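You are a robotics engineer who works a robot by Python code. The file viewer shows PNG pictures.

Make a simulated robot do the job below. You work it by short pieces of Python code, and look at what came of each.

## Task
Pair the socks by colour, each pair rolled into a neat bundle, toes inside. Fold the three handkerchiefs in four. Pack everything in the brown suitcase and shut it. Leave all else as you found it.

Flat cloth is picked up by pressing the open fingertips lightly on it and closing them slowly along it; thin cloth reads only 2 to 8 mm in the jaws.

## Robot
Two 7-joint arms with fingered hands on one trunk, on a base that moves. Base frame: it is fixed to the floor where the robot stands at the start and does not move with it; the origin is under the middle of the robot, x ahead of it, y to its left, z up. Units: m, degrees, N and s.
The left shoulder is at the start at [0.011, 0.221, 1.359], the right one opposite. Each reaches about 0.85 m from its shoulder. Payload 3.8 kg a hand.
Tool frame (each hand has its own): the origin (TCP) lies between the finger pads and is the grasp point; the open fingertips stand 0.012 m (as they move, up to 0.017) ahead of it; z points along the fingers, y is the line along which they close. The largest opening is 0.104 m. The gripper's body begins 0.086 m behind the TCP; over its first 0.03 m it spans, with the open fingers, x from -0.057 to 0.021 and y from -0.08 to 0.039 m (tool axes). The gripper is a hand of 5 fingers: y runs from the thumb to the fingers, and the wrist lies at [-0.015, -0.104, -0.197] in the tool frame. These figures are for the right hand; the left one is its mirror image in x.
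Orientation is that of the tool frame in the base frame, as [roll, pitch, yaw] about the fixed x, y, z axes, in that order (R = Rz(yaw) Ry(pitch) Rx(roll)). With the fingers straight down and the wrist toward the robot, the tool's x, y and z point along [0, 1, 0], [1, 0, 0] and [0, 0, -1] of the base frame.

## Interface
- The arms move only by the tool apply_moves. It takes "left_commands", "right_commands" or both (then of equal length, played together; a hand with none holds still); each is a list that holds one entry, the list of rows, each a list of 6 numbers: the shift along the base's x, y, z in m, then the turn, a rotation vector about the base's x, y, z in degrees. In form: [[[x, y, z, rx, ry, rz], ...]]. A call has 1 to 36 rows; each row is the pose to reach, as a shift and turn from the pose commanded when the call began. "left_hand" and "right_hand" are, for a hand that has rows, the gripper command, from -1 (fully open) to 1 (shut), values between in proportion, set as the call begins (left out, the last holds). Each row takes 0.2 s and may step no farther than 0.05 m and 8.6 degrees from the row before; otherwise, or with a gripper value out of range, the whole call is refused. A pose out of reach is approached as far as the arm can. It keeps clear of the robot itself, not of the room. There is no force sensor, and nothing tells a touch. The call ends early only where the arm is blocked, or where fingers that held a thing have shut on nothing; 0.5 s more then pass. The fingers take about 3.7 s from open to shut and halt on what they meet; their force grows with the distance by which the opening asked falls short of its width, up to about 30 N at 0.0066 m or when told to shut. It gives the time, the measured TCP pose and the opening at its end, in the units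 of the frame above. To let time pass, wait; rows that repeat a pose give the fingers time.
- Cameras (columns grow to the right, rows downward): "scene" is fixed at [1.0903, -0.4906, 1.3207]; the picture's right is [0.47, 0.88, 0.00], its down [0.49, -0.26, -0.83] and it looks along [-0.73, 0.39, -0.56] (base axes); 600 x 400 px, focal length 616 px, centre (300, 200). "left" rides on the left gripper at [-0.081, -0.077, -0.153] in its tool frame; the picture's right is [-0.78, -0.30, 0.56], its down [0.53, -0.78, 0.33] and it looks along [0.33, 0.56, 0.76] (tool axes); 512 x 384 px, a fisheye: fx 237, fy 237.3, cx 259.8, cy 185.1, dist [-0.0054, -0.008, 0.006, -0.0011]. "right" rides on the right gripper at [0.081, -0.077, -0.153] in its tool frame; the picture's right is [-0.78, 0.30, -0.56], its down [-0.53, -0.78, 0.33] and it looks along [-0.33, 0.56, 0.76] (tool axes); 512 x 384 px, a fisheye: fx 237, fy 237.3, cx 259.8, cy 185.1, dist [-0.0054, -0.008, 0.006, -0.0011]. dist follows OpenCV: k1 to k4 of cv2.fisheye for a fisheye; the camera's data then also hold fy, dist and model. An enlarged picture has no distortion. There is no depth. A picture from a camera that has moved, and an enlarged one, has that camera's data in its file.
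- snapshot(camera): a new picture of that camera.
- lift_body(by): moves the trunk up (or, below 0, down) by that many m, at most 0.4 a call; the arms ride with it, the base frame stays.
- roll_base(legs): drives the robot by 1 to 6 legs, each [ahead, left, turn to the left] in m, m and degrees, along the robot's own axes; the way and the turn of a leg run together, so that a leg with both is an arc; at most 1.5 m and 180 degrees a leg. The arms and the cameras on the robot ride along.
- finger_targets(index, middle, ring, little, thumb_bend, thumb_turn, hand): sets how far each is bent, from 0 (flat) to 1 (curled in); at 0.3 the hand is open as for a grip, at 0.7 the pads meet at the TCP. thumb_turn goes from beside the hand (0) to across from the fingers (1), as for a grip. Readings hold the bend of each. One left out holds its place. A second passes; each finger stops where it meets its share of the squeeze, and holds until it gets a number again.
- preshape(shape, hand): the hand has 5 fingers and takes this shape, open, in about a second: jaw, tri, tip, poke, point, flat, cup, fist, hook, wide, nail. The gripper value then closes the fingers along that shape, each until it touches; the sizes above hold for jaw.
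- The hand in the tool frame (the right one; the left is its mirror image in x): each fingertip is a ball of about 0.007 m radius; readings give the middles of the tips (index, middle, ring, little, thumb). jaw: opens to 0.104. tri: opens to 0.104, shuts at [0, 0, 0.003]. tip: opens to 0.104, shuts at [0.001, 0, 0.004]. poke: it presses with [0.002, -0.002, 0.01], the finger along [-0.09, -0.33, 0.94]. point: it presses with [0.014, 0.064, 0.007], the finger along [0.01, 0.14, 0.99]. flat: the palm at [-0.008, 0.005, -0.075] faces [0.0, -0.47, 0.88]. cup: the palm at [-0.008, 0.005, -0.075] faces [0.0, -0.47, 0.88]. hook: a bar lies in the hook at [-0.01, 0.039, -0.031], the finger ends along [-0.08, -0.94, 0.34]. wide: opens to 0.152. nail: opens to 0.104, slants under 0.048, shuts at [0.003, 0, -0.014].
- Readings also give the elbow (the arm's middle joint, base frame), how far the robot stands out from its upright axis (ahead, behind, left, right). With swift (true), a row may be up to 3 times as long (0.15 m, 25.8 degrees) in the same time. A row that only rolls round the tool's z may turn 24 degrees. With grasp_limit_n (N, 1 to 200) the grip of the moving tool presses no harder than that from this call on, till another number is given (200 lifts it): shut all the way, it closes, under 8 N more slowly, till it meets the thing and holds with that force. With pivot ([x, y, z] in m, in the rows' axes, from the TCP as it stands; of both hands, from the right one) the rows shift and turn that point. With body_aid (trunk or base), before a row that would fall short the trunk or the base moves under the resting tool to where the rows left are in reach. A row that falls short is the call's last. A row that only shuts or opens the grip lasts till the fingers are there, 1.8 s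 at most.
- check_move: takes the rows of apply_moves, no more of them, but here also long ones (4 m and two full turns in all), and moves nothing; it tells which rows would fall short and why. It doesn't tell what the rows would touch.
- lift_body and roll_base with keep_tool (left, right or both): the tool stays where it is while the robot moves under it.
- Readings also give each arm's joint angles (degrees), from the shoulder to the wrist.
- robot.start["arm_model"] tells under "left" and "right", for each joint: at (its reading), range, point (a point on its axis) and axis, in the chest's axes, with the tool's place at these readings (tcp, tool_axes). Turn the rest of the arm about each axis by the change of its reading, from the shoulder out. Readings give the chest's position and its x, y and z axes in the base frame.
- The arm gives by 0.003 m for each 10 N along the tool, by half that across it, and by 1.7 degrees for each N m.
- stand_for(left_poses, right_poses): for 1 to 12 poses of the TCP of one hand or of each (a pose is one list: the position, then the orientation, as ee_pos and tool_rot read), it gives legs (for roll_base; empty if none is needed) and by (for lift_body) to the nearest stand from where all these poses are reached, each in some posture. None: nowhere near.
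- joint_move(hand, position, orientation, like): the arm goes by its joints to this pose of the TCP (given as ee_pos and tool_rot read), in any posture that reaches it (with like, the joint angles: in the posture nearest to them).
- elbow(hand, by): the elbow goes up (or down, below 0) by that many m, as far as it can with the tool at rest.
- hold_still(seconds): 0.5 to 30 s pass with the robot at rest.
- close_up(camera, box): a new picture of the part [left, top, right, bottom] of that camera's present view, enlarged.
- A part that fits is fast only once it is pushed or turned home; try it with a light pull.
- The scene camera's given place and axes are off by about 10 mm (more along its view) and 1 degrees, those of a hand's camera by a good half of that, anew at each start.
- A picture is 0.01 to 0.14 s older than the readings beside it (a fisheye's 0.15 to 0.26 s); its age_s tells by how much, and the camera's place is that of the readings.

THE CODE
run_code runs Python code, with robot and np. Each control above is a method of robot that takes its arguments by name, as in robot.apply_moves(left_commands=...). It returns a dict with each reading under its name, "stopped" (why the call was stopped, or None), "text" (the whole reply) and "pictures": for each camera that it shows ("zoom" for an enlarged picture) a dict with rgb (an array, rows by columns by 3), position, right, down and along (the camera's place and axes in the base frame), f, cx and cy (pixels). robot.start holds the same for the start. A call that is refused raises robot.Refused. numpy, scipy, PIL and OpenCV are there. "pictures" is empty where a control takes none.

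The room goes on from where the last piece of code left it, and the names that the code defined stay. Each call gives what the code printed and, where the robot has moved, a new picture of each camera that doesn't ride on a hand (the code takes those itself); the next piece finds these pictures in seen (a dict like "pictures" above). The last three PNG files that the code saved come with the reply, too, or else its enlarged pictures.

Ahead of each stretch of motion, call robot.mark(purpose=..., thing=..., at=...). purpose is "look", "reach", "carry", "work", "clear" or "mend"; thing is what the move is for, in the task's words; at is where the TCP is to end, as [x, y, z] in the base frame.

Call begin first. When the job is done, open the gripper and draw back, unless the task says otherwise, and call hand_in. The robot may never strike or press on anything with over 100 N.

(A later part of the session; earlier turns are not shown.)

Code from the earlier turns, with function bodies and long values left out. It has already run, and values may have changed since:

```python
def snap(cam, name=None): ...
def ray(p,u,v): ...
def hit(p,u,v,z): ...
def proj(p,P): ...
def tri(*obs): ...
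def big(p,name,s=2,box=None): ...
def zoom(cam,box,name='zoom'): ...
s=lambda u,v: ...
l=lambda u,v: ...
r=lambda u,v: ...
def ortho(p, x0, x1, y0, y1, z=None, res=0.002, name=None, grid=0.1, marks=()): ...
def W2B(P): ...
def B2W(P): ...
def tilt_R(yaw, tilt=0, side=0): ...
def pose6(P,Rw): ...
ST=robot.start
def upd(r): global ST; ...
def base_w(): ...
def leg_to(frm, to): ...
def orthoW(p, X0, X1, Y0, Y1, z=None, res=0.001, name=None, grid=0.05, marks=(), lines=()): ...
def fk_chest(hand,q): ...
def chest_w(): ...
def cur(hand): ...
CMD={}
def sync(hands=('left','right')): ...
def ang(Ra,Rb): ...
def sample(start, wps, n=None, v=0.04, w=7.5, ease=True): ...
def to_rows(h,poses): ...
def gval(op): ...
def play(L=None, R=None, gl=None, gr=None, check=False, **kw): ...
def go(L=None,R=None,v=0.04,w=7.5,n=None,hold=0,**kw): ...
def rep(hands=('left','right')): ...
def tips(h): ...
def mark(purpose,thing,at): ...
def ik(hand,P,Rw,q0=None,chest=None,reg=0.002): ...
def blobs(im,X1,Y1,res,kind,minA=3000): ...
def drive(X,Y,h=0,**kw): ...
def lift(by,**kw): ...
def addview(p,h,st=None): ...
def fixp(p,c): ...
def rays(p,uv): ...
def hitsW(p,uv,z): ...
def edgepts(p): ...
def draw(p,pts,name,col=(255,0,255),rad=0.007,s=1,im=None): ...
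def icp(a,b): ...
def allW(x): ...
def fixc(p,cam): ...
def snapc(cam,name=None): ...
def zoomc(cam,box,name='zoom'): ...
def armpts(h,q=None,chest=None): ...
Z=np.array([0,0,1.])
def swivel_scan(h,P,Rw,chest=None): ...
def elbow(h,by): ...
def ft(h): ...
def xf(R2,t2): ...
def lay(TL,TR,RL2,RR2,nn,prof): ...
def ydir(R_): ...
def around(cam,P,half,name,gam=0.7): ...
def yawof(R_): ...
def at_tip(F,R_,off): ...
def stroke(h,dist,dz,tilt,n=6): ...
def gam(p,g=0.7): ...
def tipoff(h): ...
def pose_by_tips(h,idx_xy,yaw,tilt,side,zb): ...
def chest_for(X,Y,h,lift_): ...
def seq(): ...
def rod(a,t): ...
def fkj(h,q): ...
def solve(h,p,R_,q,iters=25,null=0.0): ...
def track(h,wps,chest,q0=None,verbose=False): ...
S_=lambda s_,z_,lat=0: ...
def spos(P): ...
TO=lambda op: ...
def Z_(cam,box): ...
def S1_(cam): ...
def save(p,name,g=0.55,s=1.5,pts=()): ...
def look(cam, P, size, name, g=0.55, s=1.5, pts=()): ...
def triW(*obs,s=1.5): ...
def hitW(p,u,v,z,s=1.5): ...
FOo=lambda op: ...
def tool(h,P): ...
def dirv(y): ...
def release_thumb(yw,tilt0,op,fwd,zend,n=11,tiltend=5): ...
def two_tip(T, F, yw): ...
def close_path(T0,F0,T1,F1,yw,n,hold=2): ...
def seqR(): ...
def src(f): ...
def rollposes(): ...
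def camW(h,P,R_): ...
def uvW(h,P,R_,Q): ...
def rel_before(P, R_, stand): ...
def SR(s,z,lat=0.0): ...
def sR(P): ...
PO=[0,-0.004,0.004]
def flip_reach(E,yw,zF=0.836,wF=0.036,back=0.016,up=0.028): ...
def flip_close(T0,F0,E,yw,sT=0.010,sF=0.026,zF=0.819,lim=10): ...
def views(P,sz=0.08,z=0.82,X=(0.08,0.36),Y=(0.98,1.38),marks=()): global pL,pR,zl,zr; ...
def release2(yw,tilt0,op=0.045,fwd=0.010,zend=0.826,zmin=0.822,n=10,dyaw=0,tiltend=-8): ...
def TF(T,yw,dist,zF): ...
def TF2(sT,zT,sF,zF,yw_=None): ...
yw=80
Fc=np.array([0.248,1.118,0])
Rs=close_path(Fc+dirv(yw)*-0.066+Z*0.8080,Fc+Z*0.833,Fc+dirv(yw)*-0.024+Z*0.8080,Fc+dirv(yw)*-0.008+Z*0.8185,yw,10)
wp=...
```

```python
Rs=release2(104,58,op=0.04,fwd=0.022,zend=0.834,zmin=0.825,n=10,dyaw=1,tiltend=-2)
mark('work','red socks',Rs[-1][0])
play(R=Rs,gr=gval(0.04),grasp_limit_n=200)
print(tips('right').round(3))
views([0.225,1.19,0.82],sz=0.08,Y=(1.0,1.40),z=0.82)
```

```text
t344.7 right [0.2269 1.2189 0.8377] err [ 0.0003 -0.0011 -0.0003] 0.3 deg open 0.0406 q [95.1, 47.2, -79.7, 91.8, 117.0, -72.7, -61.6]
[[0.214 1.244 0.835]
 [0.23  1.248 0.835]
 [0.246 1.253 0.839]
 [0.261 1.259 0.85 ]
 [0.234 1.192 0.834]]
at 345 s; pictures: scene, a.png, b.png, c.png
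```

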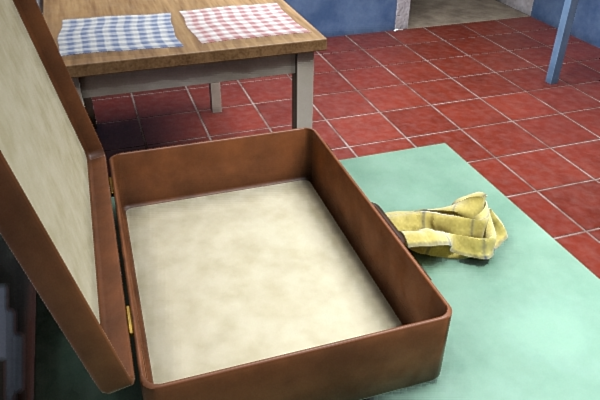

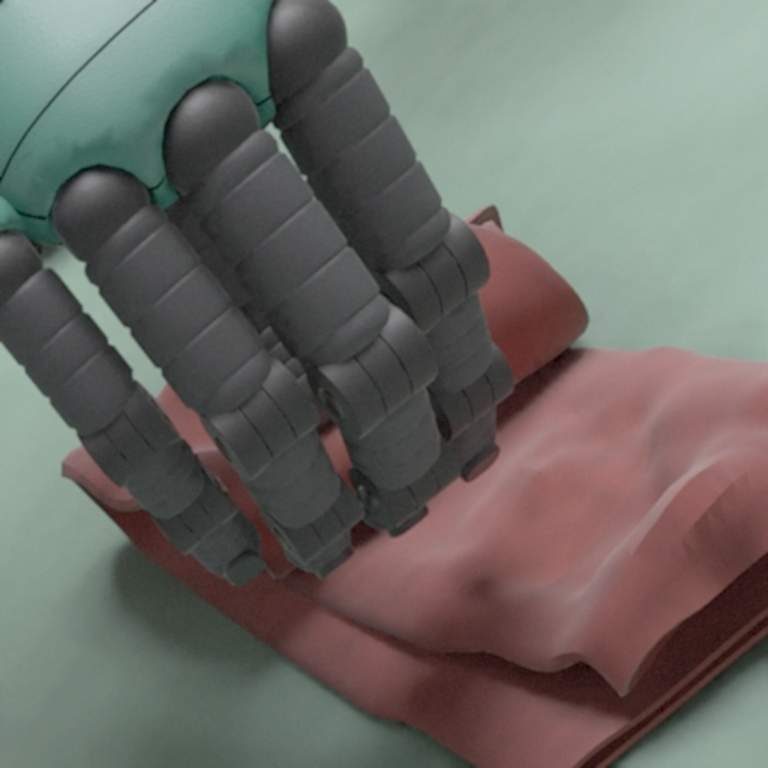

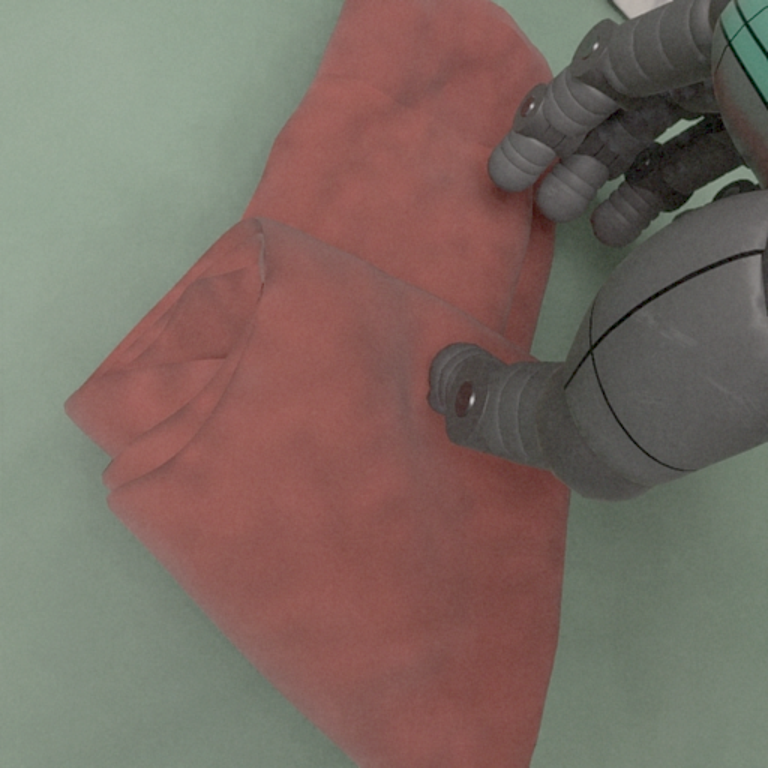

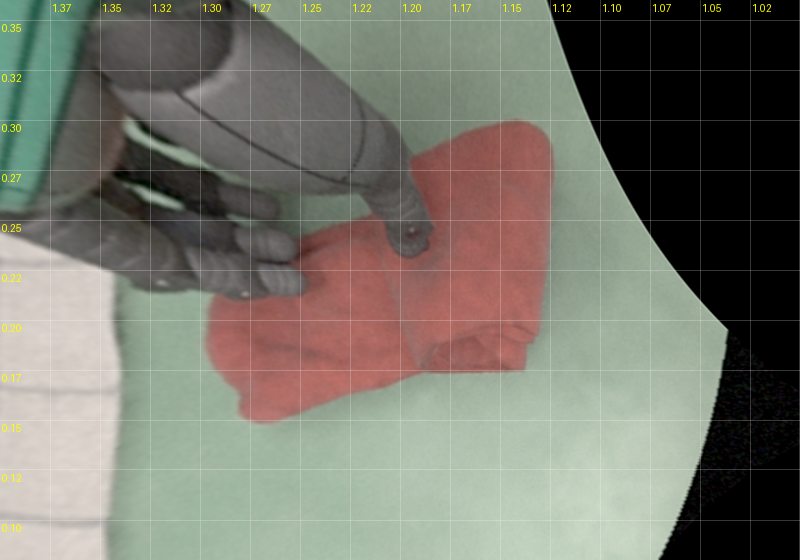

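```python
yw=98; Fc=np.array([0.244,1.174,0])
mark('reach','red socks',[0.248,1.15,0.825])
go(R=[two_tip(np.array([0.236,1.186,0.852]),np.array([0.222,1.240,0.855]),104)[0],two_tip(np.array([0.248,1.130,0.855]),np.array([0.237,1.193,0.860]),100)[0],TF2(-0.066,0.830,0.0,0.850),TF2(-0.066,0.8088,0.0,0.837)],v=0.022,gr=gval(0.056))
Rs=close_path(Fc+dirv(yw)*-0.066+Z*0.8085,Fc+Z*0.837,Fc+dirv(yw)*-0.025+Z*0.8092,Fc+dirv(yw)*-0.008+Z*0.8195,yw,10)
mark('work','red socks',Rs[-1][0]); play(R=Rs,gr=1,grasp_limit_n=10); ft('right')
print(tips('right').round(3))
views([0.24,1.17,0.82],sz=0.08,Y=(1.0,1.40),z=0.82)
```

```text
t346.4 right [0.2492 1.1397 0.8255] err [ 0.0004 -0.0003 -0.0006] 0.2 deg open 0.0548 q [82.5, 57.8, -71.8, 81.6, 138.2, -73.1, -83.4]
t349.3 right [0.2468 1.155  0.818 ] err [ 0.0002 -0.0009  0.0007] 0.3 deg open 0.0017 q [76.6, 56.3, -68.3, 79.6, 144.2, -72.3, -88.9]
right tips [[0.0061, 0.0108, 0.0051], [-0.0108, 0.0091, 0.0053], [-0.0278, 0.0024, 0.0016], [-0.0427, 0.0043, -0.0124], [-0.0008, -0.0122, 0.004]] [0.66, 0.67, 0.71, 0.71, 0.69, 1.0] z [0.8192 0.8182 0.818  0.831  0.8082]
[[0.239 1.166 0.819]
 [0.256 1.167 0.818]
 [0.274 1.162 0.818]
 [0.289 1.158 0.831]
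 [0.249 1.147 0.808]]
at 350 s; pictures: scene, a.png, b.png, c.png
```

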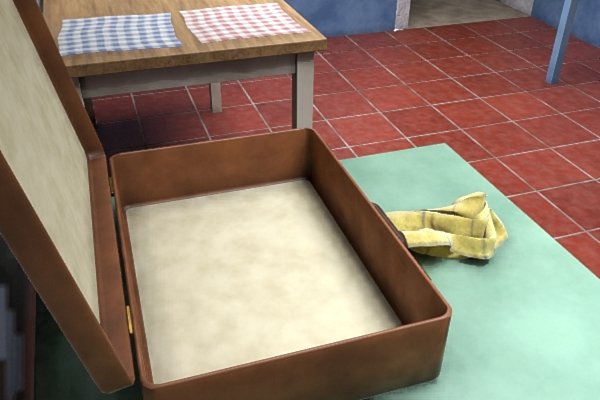

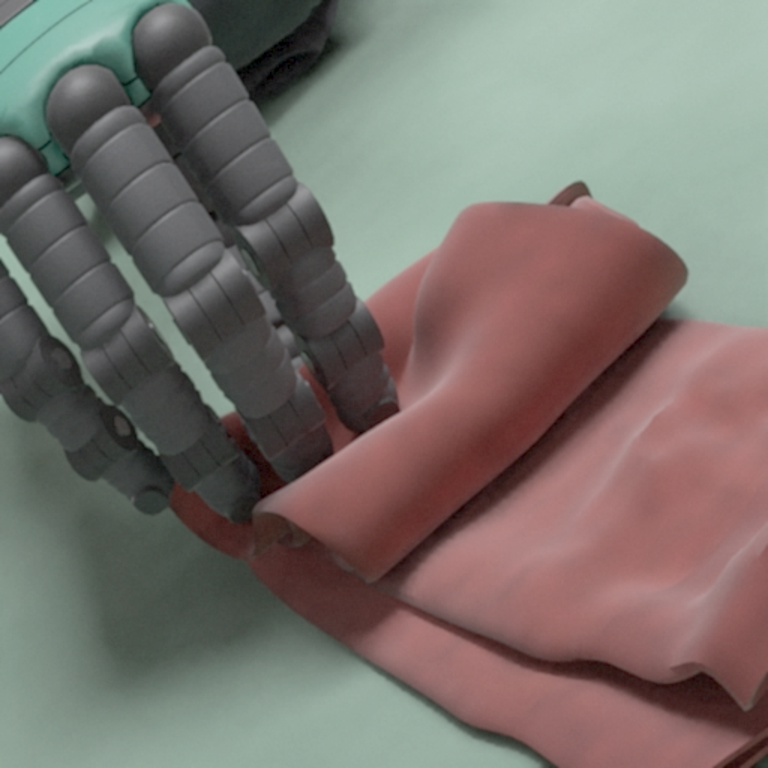

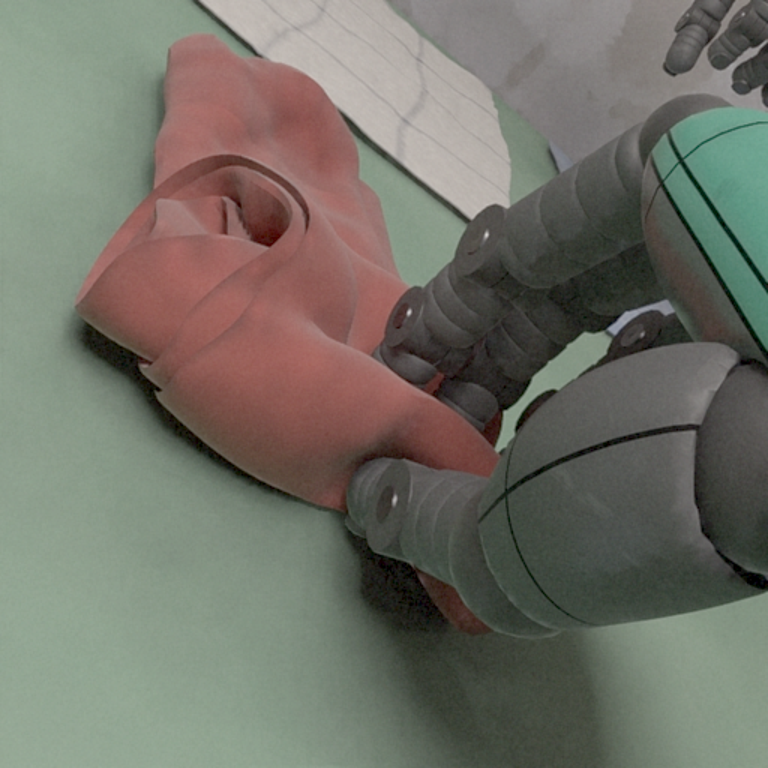

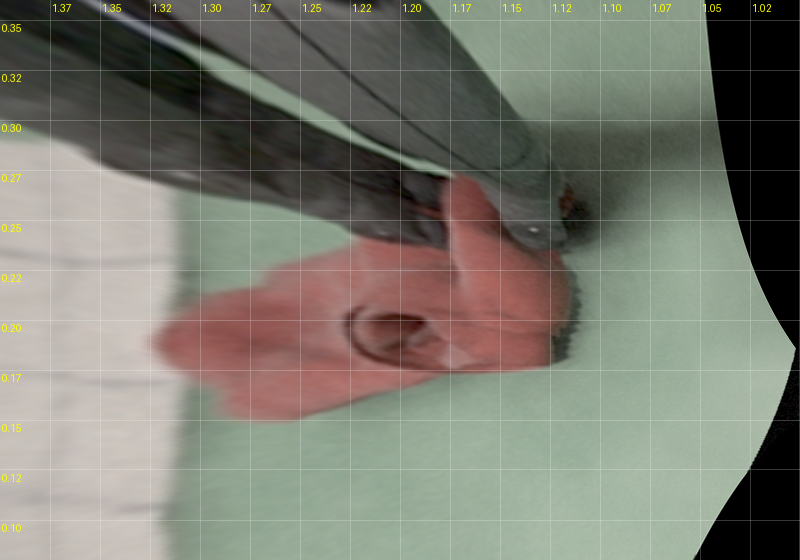

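```python
wp=[at_tip([0.245,1.160,0.832],tilt_R(99,-12),PO),at_tip([0.239,1.177,0.856],tilt_R(102,15),PO),at_tip([0.231,1.203,0.863],tilt_R(105,40),PO),at_tip([0.223,1.229,0.855],tilt_R(108,56),PO),at_tip([0.219,1.241,0.845],tilt_R(108,58),PO)]
mark('work','red socks',wp[-1][0])
go(R=wp,v=0.02)
Rs=release2(108,58,op=0.04,fwd=0.018,zend=0.838,zmin=0.827,n=10,dyaw=0,tiltend=0)
print(tips('right').round(3))
views([0.215,1.225,0.82],sz=0.07,Y=(1.05,1.45),z=0.82)
```

```text
t353.1 right [0.2171 1.2457 0.8432] err [-0.0002 -0.0006 -0.0005] 0.2 deg open 0.0012 q [112.0, 14.1, -100.4, 87.1, 86.1, -99.5, -32.2]
[[0.211 1.246 0.833]
 [0.228 1.248 0.835]
 [0.244 1.254 0.84 ]
 [0.253 1.27  0.847]
 [0.22  1.237 0.851]]
at 354 s; pictures: scene, a.png, b.png, c.png
```

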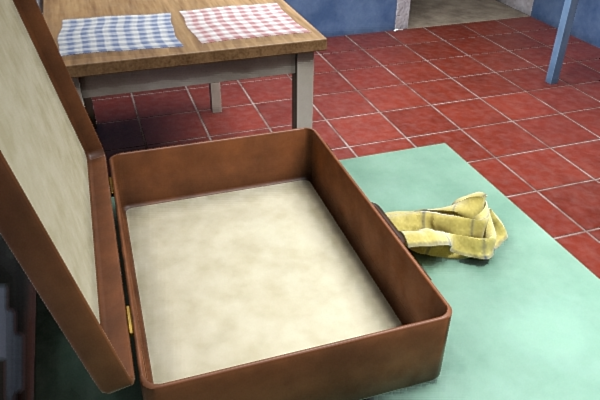

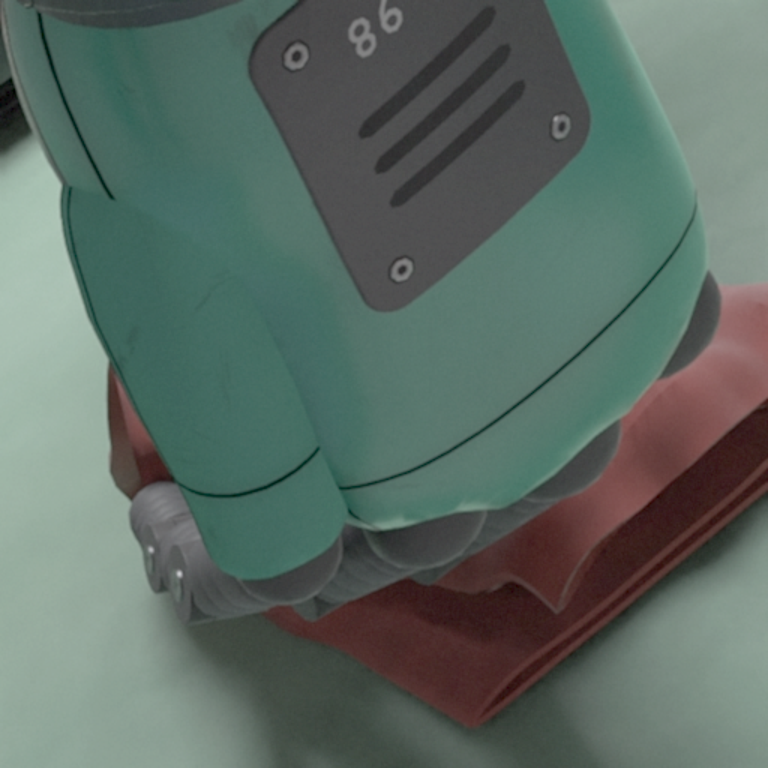

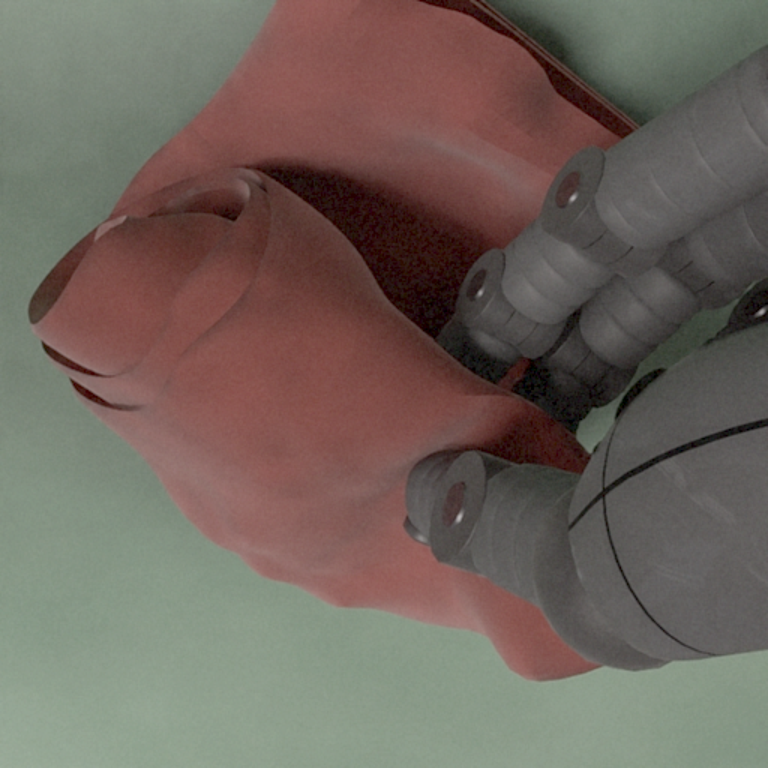

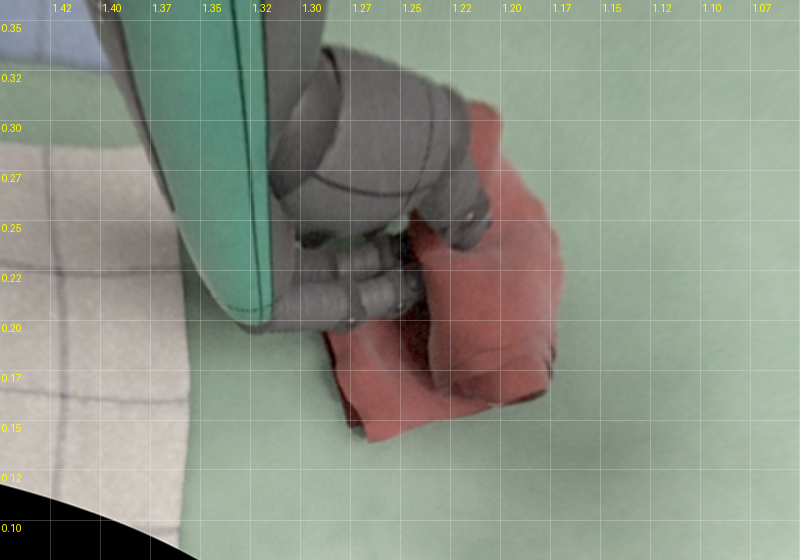

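```python
Rs=release2(108,58,op=0.045,fwd=0.022,zend=0.838,zmin=0.829,n=11,dyaw=0,tiltend=-2)
mark('work','red socks',Rs[-1][0])
play(R=Rs,gr=gval(0.045),grasp_limit_n=200)
print(tips('right').round(3))
views([0.21,1.24,0.82],sz=0.09,Y=(1.05,1.45),z=0.82)
```

```text
t356.4 right [0.2043 1.2861 0.8417] err [ 0.0004 -0.0004 -0.0004] 0.4 deg open 0.0438 q [93.8, 39.1, -78.2, 93.0, 113.2, -71.1, -55.3]
[[0.189 1.313 0.839]
 [0.206 1.317 0.839]
 [0.222 1.323 0.843]
 [0.235 1.329 0.855]
 [0.214 1.257 0.837]]
at 357 s; pictures: scene, a.png, b.png, c.png
```

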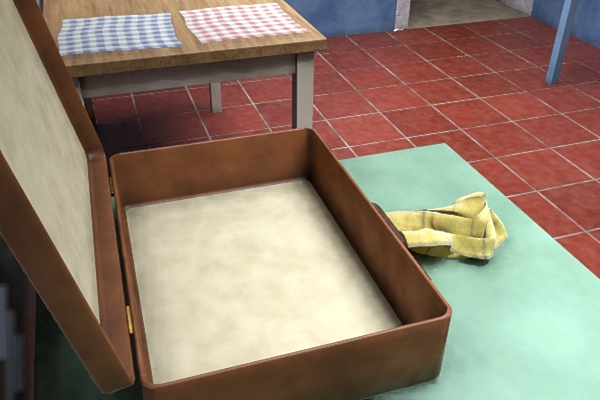

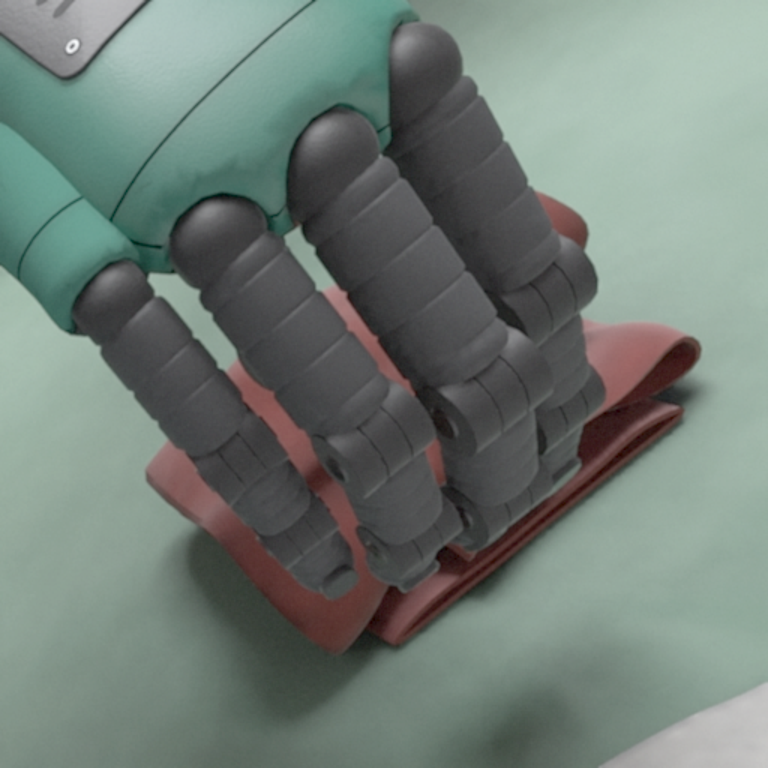

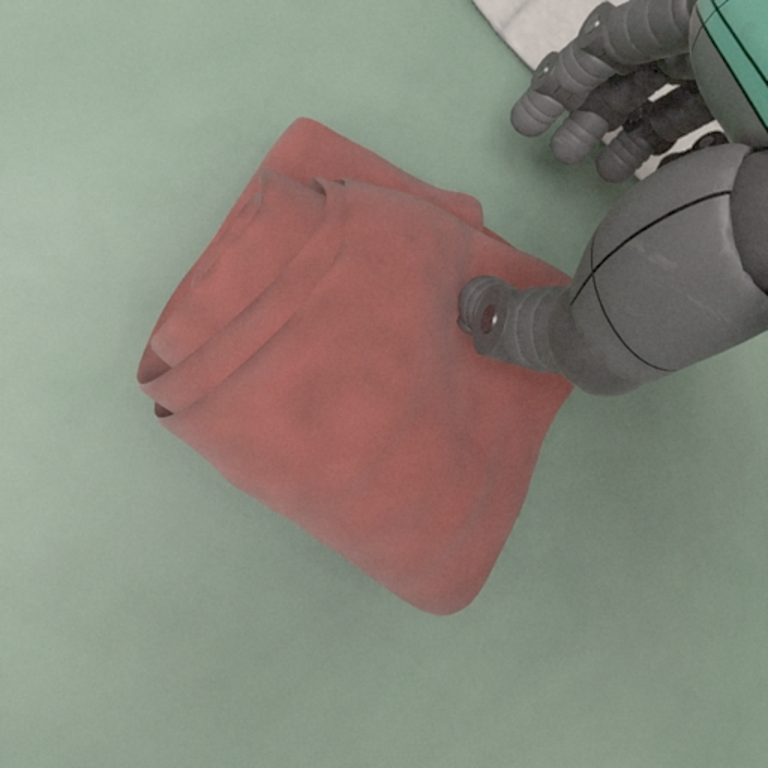

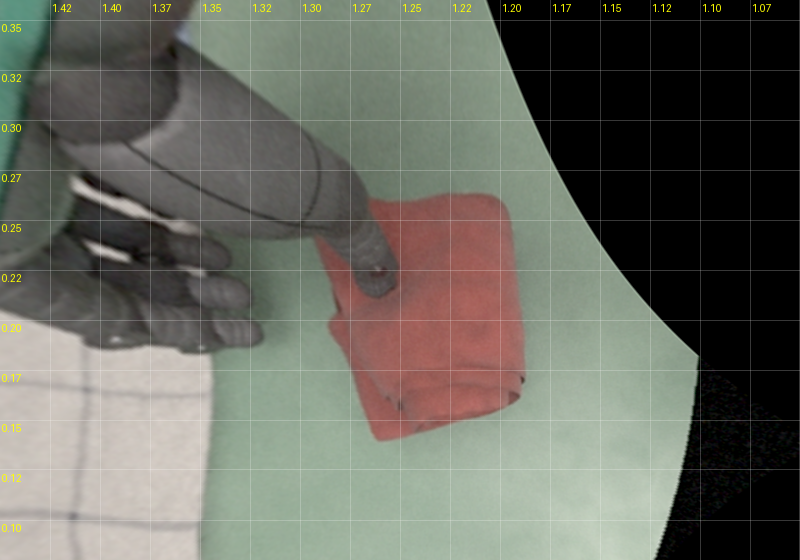

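```python
yw=104; Fc=np.array([0.196,1.290,0])
mark('reach','red socks',[0.21,1.235,0.825])
go(R=[two_tip(np.array([0.215,1.250,0.858]),np.array([0.196,1.312,0.858]),107)[0],two_tip(np.array([0.220,1.205,0.863]),np.array([0.196,1.300,0.860]),105)[0],TF2(-0.116,0.852,0.0,0.854)],v=0.016,gr=-1,n=11)
go(R=[TF2(-0.116,0.828,0.0,0.842),TF2(-0.116,0.811,0.0,0.834)],v=0.016)
print(tips('right').round(3))
views([0.21,1.24,0.82],sz=0.09,Y=(1.05,1.45),z=0.82)
```

```text
t359.4 right [0.2099 1.2332 0.855 ] err [-0.0001 -0.0004 -0.0015] 0.3 deg open 0.096 q [93.8, 46.8, -75.7, 96.3, 113.6, -73.9, -54.7]
t360.2 right [0.2104 1.2329 0.8253] err [ 0.0002 -0.0002 -0.0006] 0.1 deg open 0.096 q [86.6, 49.8, -74.3, 94.3, 121.2, -68.0, -65.4]
[[0.19  1.288 0.834]
 [0.206 1.293 0.833]
 [0.223 1.296 0.837]
 [0.24  1.292 0.854]
 [0.225 1.177 0.812]]
at 361 s; pictures: scene, a.png, b.png, c.png
```

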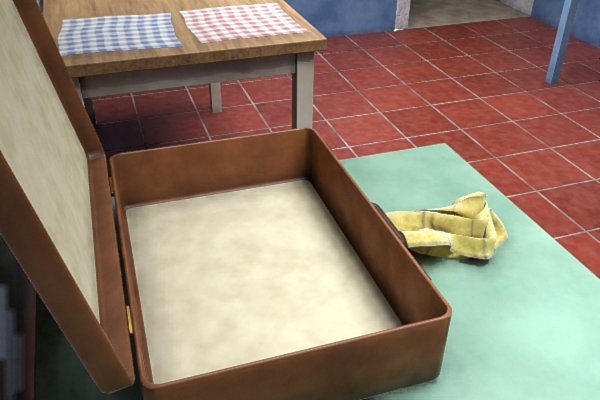

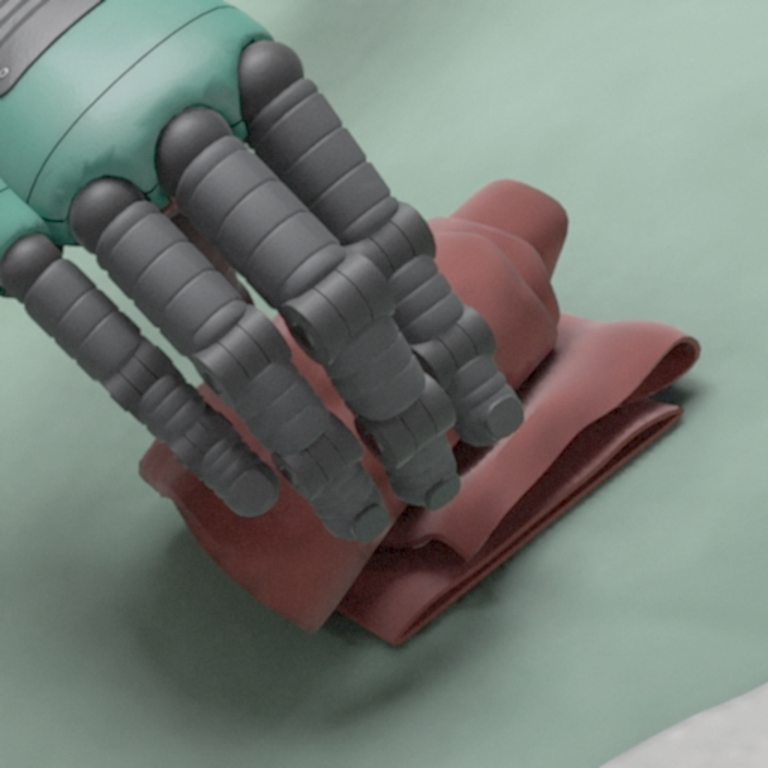

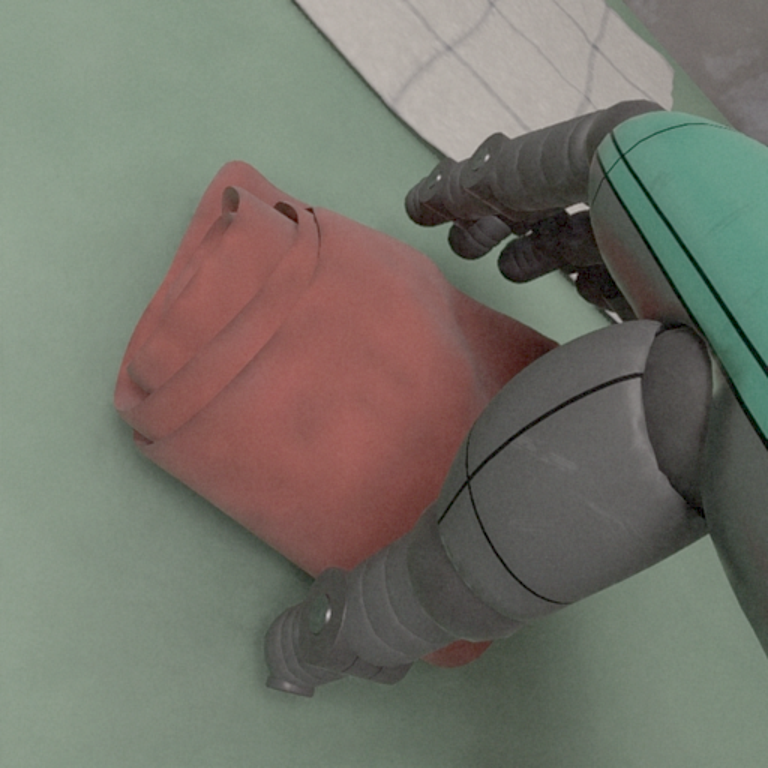

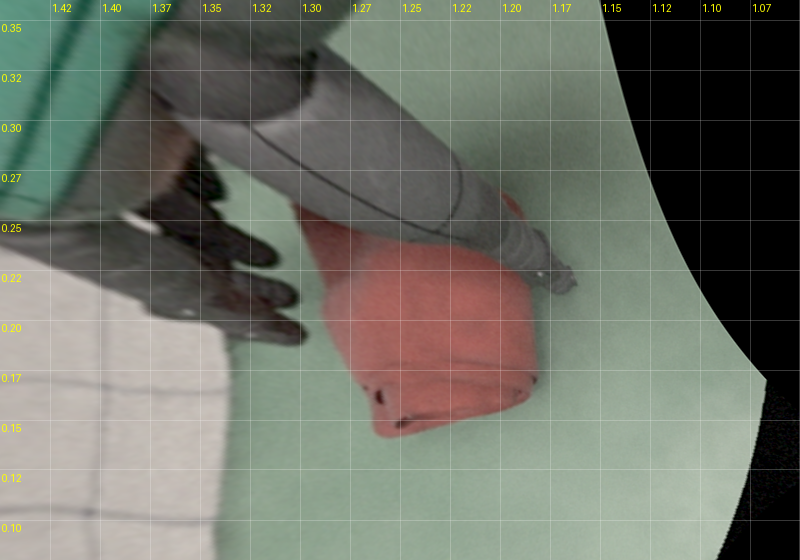

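```python
Fc=np.array([0.208,1.297,0])
T0=Fc+dirv(yw)*-0.116+Z*0.811; F0=Fc+Z*0.828
go(R=[two_tip(T0,F0,yw)[0]],v=0.012)
T1=Fc+dirv(yw)*-0.078+Z*0.8105; F1=Fc+dirv(yw)*-0.036+Z*0.830
Rs=[two_tip(T0+(T1-T0)*t,F0+(F1-F0)*t,yw)[0] for t in np.linspace(0,1,14)[1:]]; Rs+=[Rs[-1]]
mark('work','red socks',Rs[-1][0]); play(R=Rs,gr=gval(0.030),grasp_limit_n=8); ft('right')
print(tips('right').round(3))
views([0.21,1.24,0.82],sz=0.09,Y=(1.05,1.45),z=0.82)
```

```text
t363.5 right [0.2221 1.2395 0.8221] err [-0.     -0.0007 -0.0009] 0.3 deg open 0.096 q [88.3, 46.4, -75.4, 91.1, 118.5, -69.3, -63.8]
t366.5 right [0.222  1.239  0.8225] err [-0.0002 -0.0013 -0.0009] 0.4 deg open 0.0246 q [78.1, 48.5, -67.7, 87.1, 131.8, -68.2, -77.2]
right tips [[0.0062, 0.0168, 0.0032], [-0.0104, 0.0202, 0.0033], [-0.0281, 0.013, 0.0013], [-0.0422, 0.0142, -0.0119], [0.0003, -0.0201, 0.0034]] [0.63, 0.61, 0.65, 0.66, 0.61, 1.0] z [0.8267 0.8281 0.8269 0.8394 0.8109]
[[0.212 1.254 0.827]
 [0.227 1.261 0.828]
 [0.246 1.258 0.827]
 [0.261 1.257 0.839]
 [0.226 1.223 0.811]]
at 367 s; pictures: scene, a.png, b.png, c.png
```

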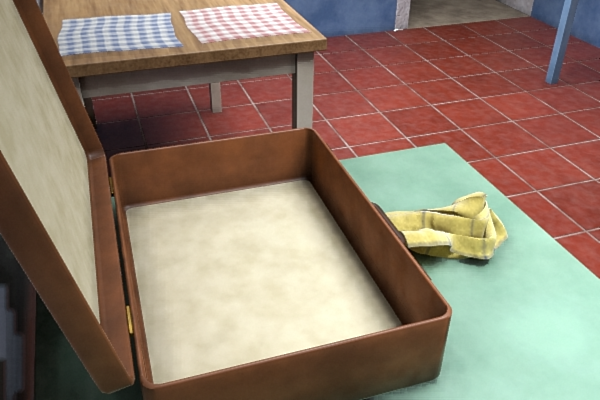

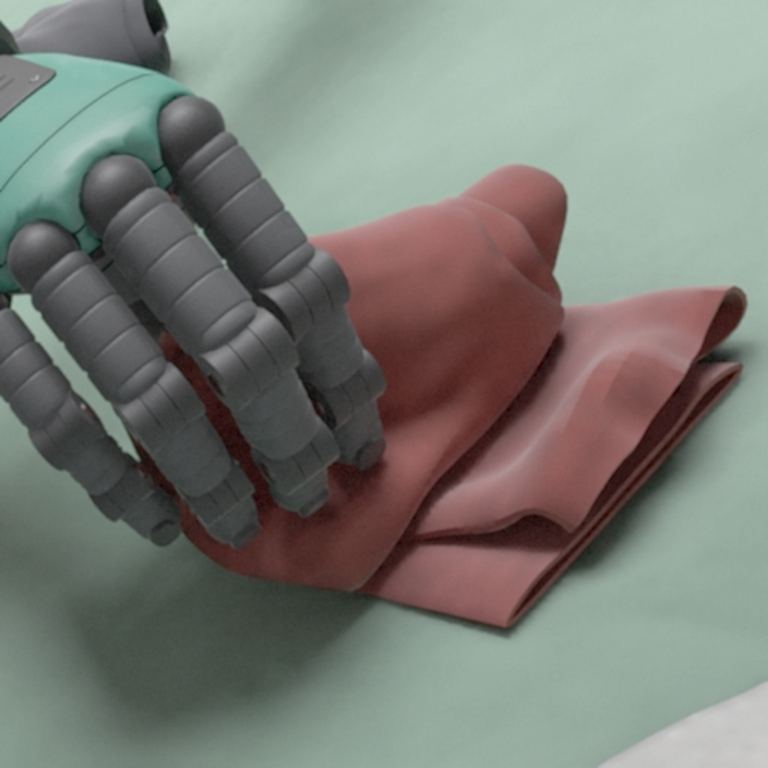

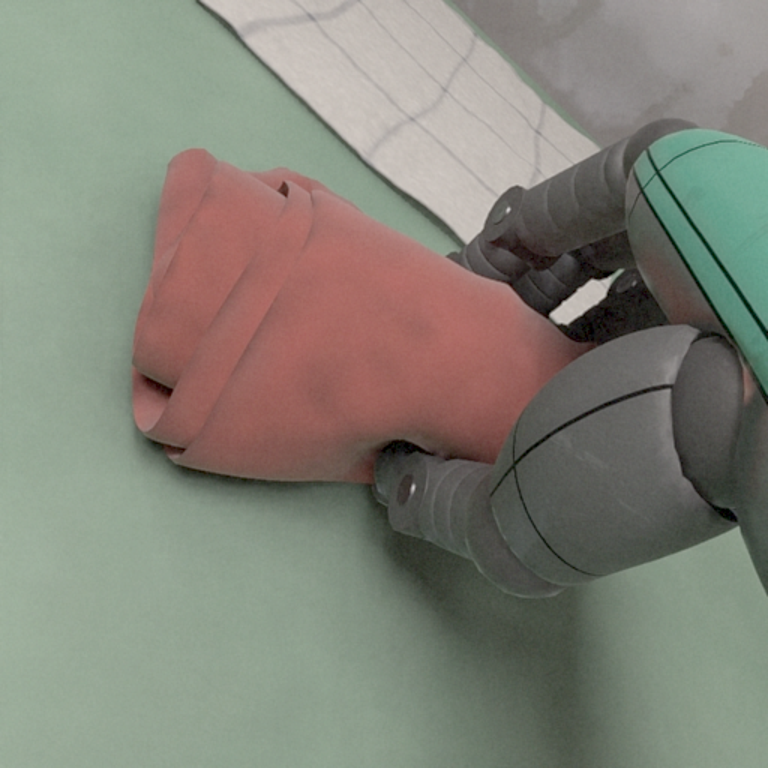

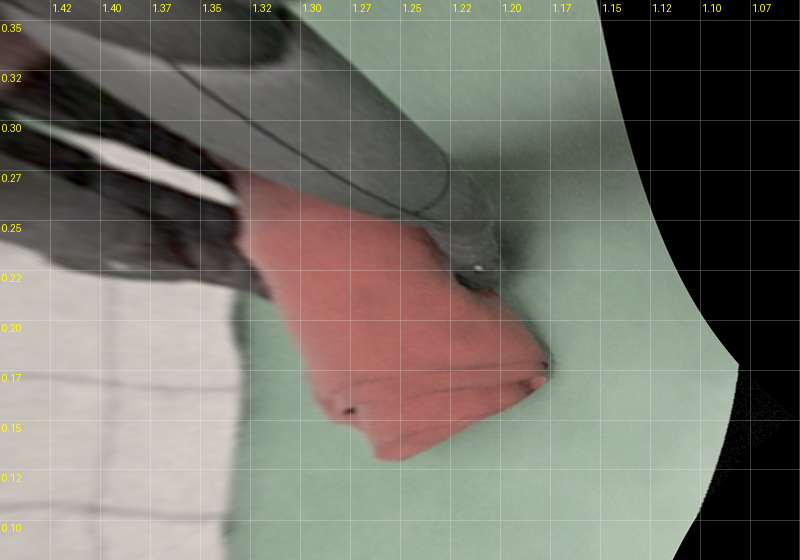

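```python
P,R_=CMD['right']; C0=np.r_[P[:2],0]; d=dirv(114); PC=[0,0,0.0035]
wp=[at_tip(C0+d*0.004+Z*0.832,tilt_R(106,-8),PC),at_tip(C0+d*0.014+Z*0.845,tilt_R(108,18),PC),at_tip(C0+d*0.032+Z*0.850,tilt_R(110,42),PC),at_tip(C0+d*0.052+Z*0.843,tilt_R(112,59),PC)]
mark('work','red socks',wp[-1][0])
go(R=wp,v=0.02)
print(tips('right').round(3))
views([0.2,1.27,0.825],sz=0.08,Y=(1.05,1.45),z=0.82)
```

```text
t369.6 right [0.2001 1.2902 0.8441] err [ 0.0002 -0.0004 -0.0007] 0.3 deg open 0.0244 q [112.6, 6.7, -100.7, 84.7, 87.0, -99.8, -31.4]
[[0.192 1.293 0.828]
 [0.207 1.301 0.825]
 [0.224 1.306 0.832]
 [0.233 1.322 0.838]
 [0.205 1.278 0.86 ]]
at 370 s; pictures: scene, a.png, b.png, c.png
```

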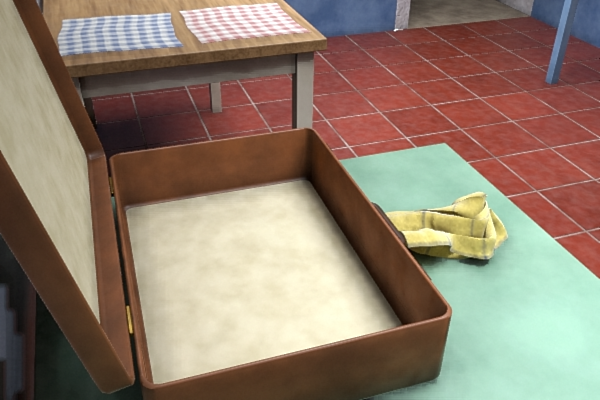

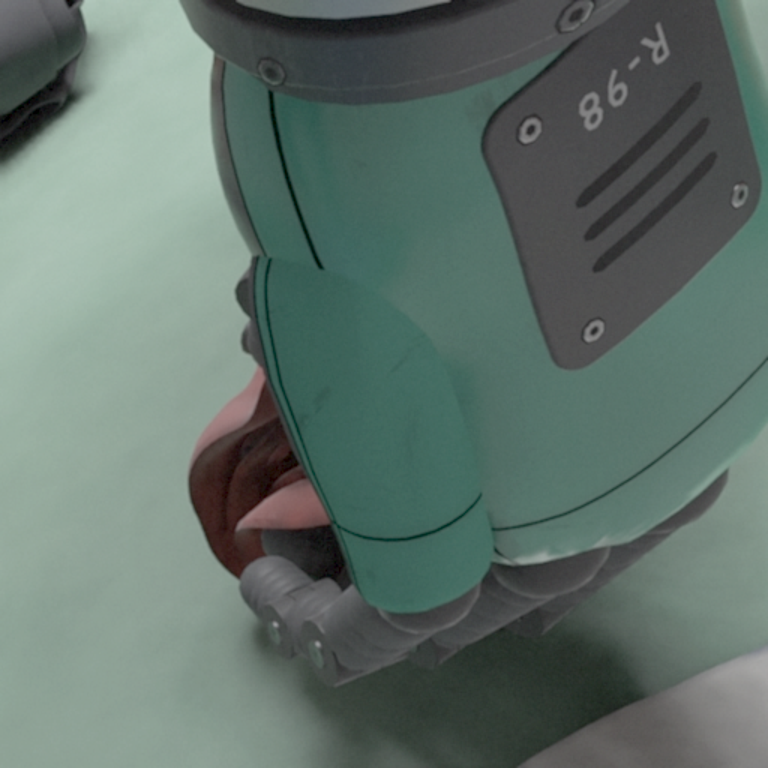

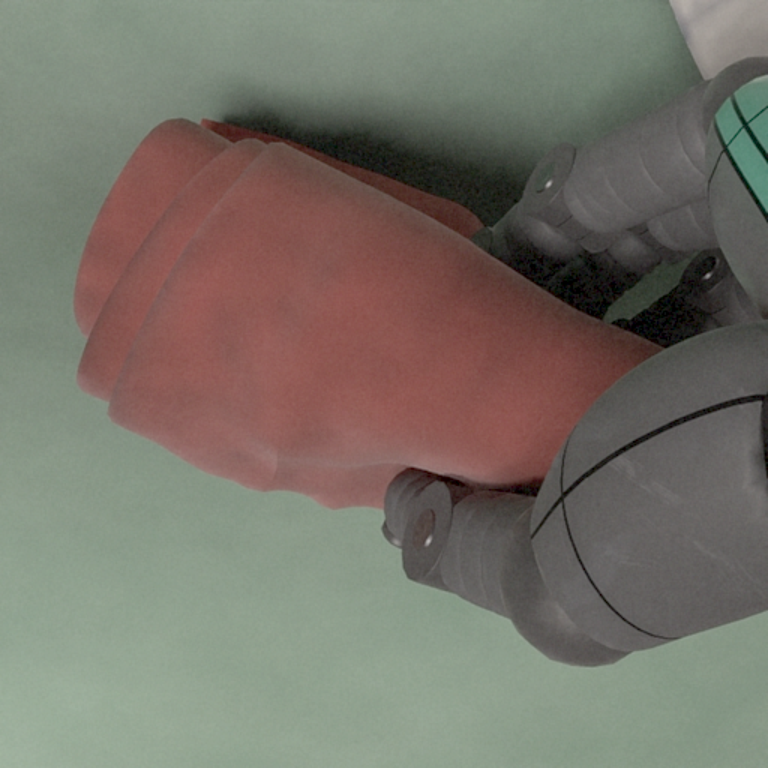

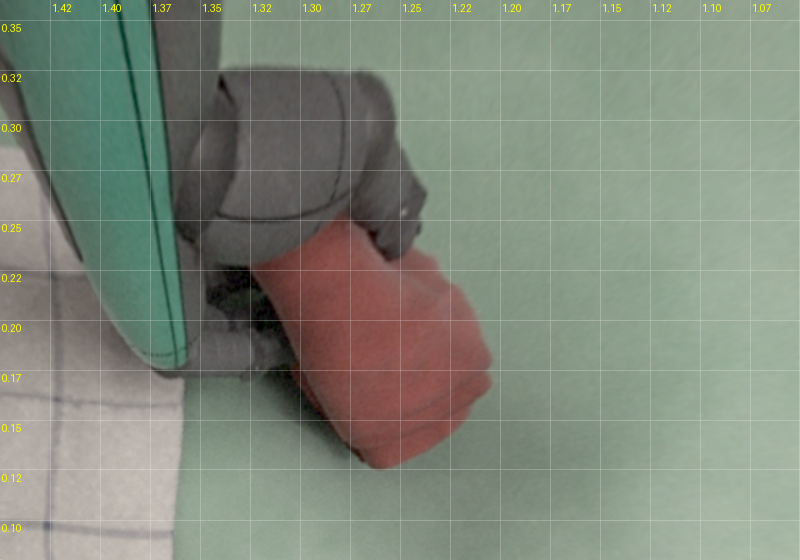

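```python
wp=[at_tip([0.205,1.24,0.845],tilt_R(110,57),PC),at_tip([0.222,1.08,0.845],tilt_R(98,56),PC),at_tip([0.226,1.000,0.845],tilt_R(92,56),PC),at_tip([0.226,1.012,0.842],tilt_R(92,58),PC)]
print(track('right',[CMD['right']]+wp,chest_w()))
mark('carry','red socks',wp[-1][0])
go(R=wp,v=0.03)
print(tips('right').round(3))
views([0.22,1.0,0.825],sz=0.09,Y=(0.78,1.18),z=0.82)
```

```text
(np.float64(0.0), np.float64(18.8), np.float64(1.09))
t373.1 right [0.2263 1.0143 0.843 ] err [ 0.0004 -0.0006 -0.0009] 0.1 deg open 0.0244 q [116.4, 49.2, -106.3, 100.2, 82.9, -97.6, -38.7]
[[0.22  1.02  0.827]
 [0.236 1.023 0.824]
 [0.254 1.021 0.831]
 [0.268 1.033 0.837]
 [0.226 1.001 0.858]]
at 374 s; pictures: scene, a.png, b.png, c.png
```

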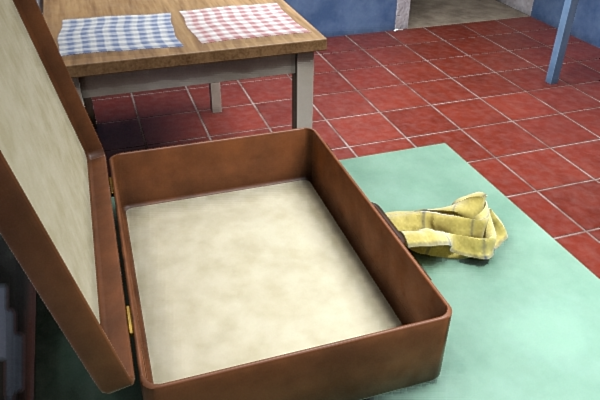

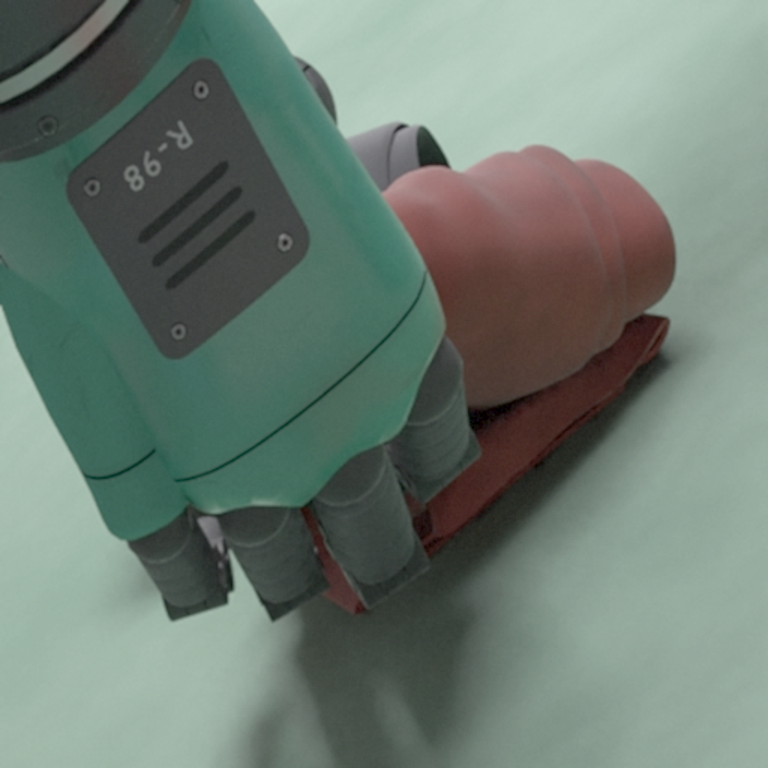

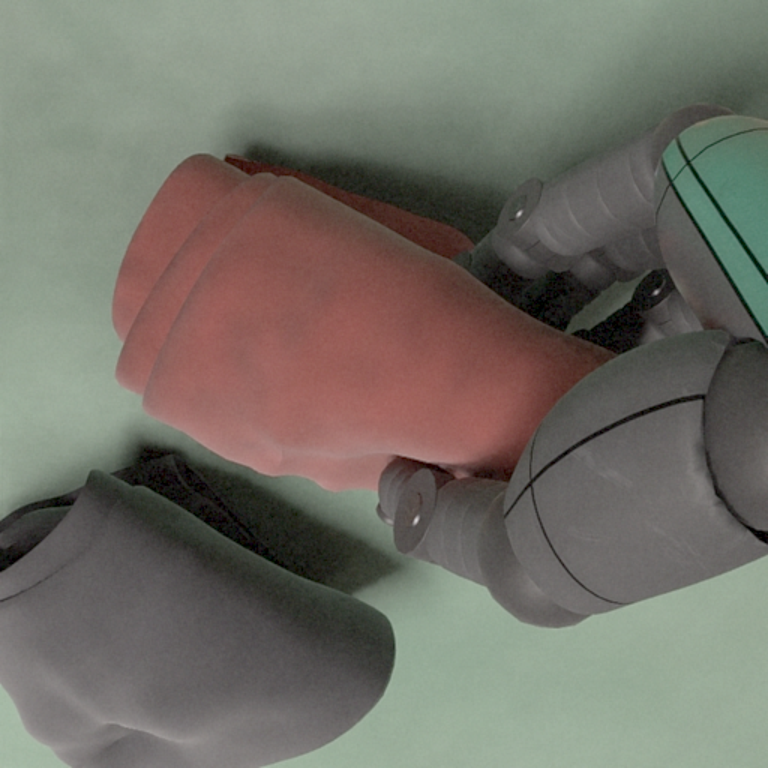

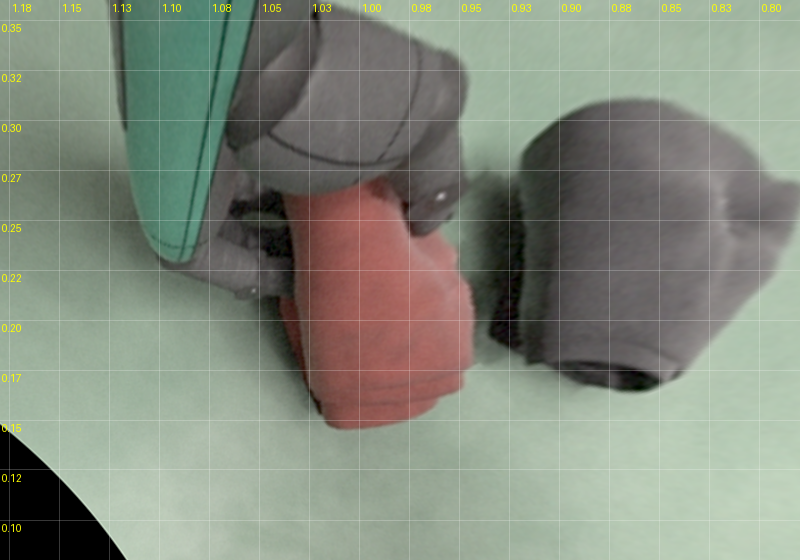

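```python
T=tips('right')[4]; y0=np.array(ST['right_fingertips'])[4,1]; Rs=[]; n=11; op=0.07; op0=0.025
for i in range(n):
    t=(i+1)/n; opi=min(op,op0+0.028*0.2*max(0,i+1-0.8))
    Tp=T+dirv(92)*0.034*min(1,t*1.3); Tp[2]=np.interp(t,[0,0.4,0.8,1],[T[2],0.855,0.850,0.851])
    th=np.interp(t,[0,0.3,0.6,1],[58,36,20,4])
    R_=tilt_R(92,th); P,_=at_tip(Tp,R_,TO(opi)); zf=(P+R_@FOo(opi))[2]
    if zf<0.824: P=P+Z*(0.824-zf)
    Rs.append((P,R_))
mark('clear','red socks',Rs[-1][0])
play(R=Rs,gr=gval(op),grasp_limit_n=200)
P,R_=CMD['right']
go(R=[(P+Z*0.035+dirv(92)*0.005,tilt_R(88,-4))],v=0.02)
views([0.22,0.98,0.825],sz=0.11,Y=(0.76,1.16),z=0.83)
```

```text
t376.4 right [0.2241 1.077  0.8498] err [ 0.0003 -0.0008 -0.0012] 0.4 deg open 0.0711 q [105.4, 66.9, -89.9, 97.5, 119.2, -73.3, -61.6]
t377.1 right [0.2239 1.0826 0.8855] err [ 0.0003 -0.0002 -0.0005] 0.3 deg open 0.0711 q [105.1, 70.2, -86.1, 98.0, 125.8, -71.8, -60.8]
at 377 s; pictures: scene, a.png, b.png, c.png
```

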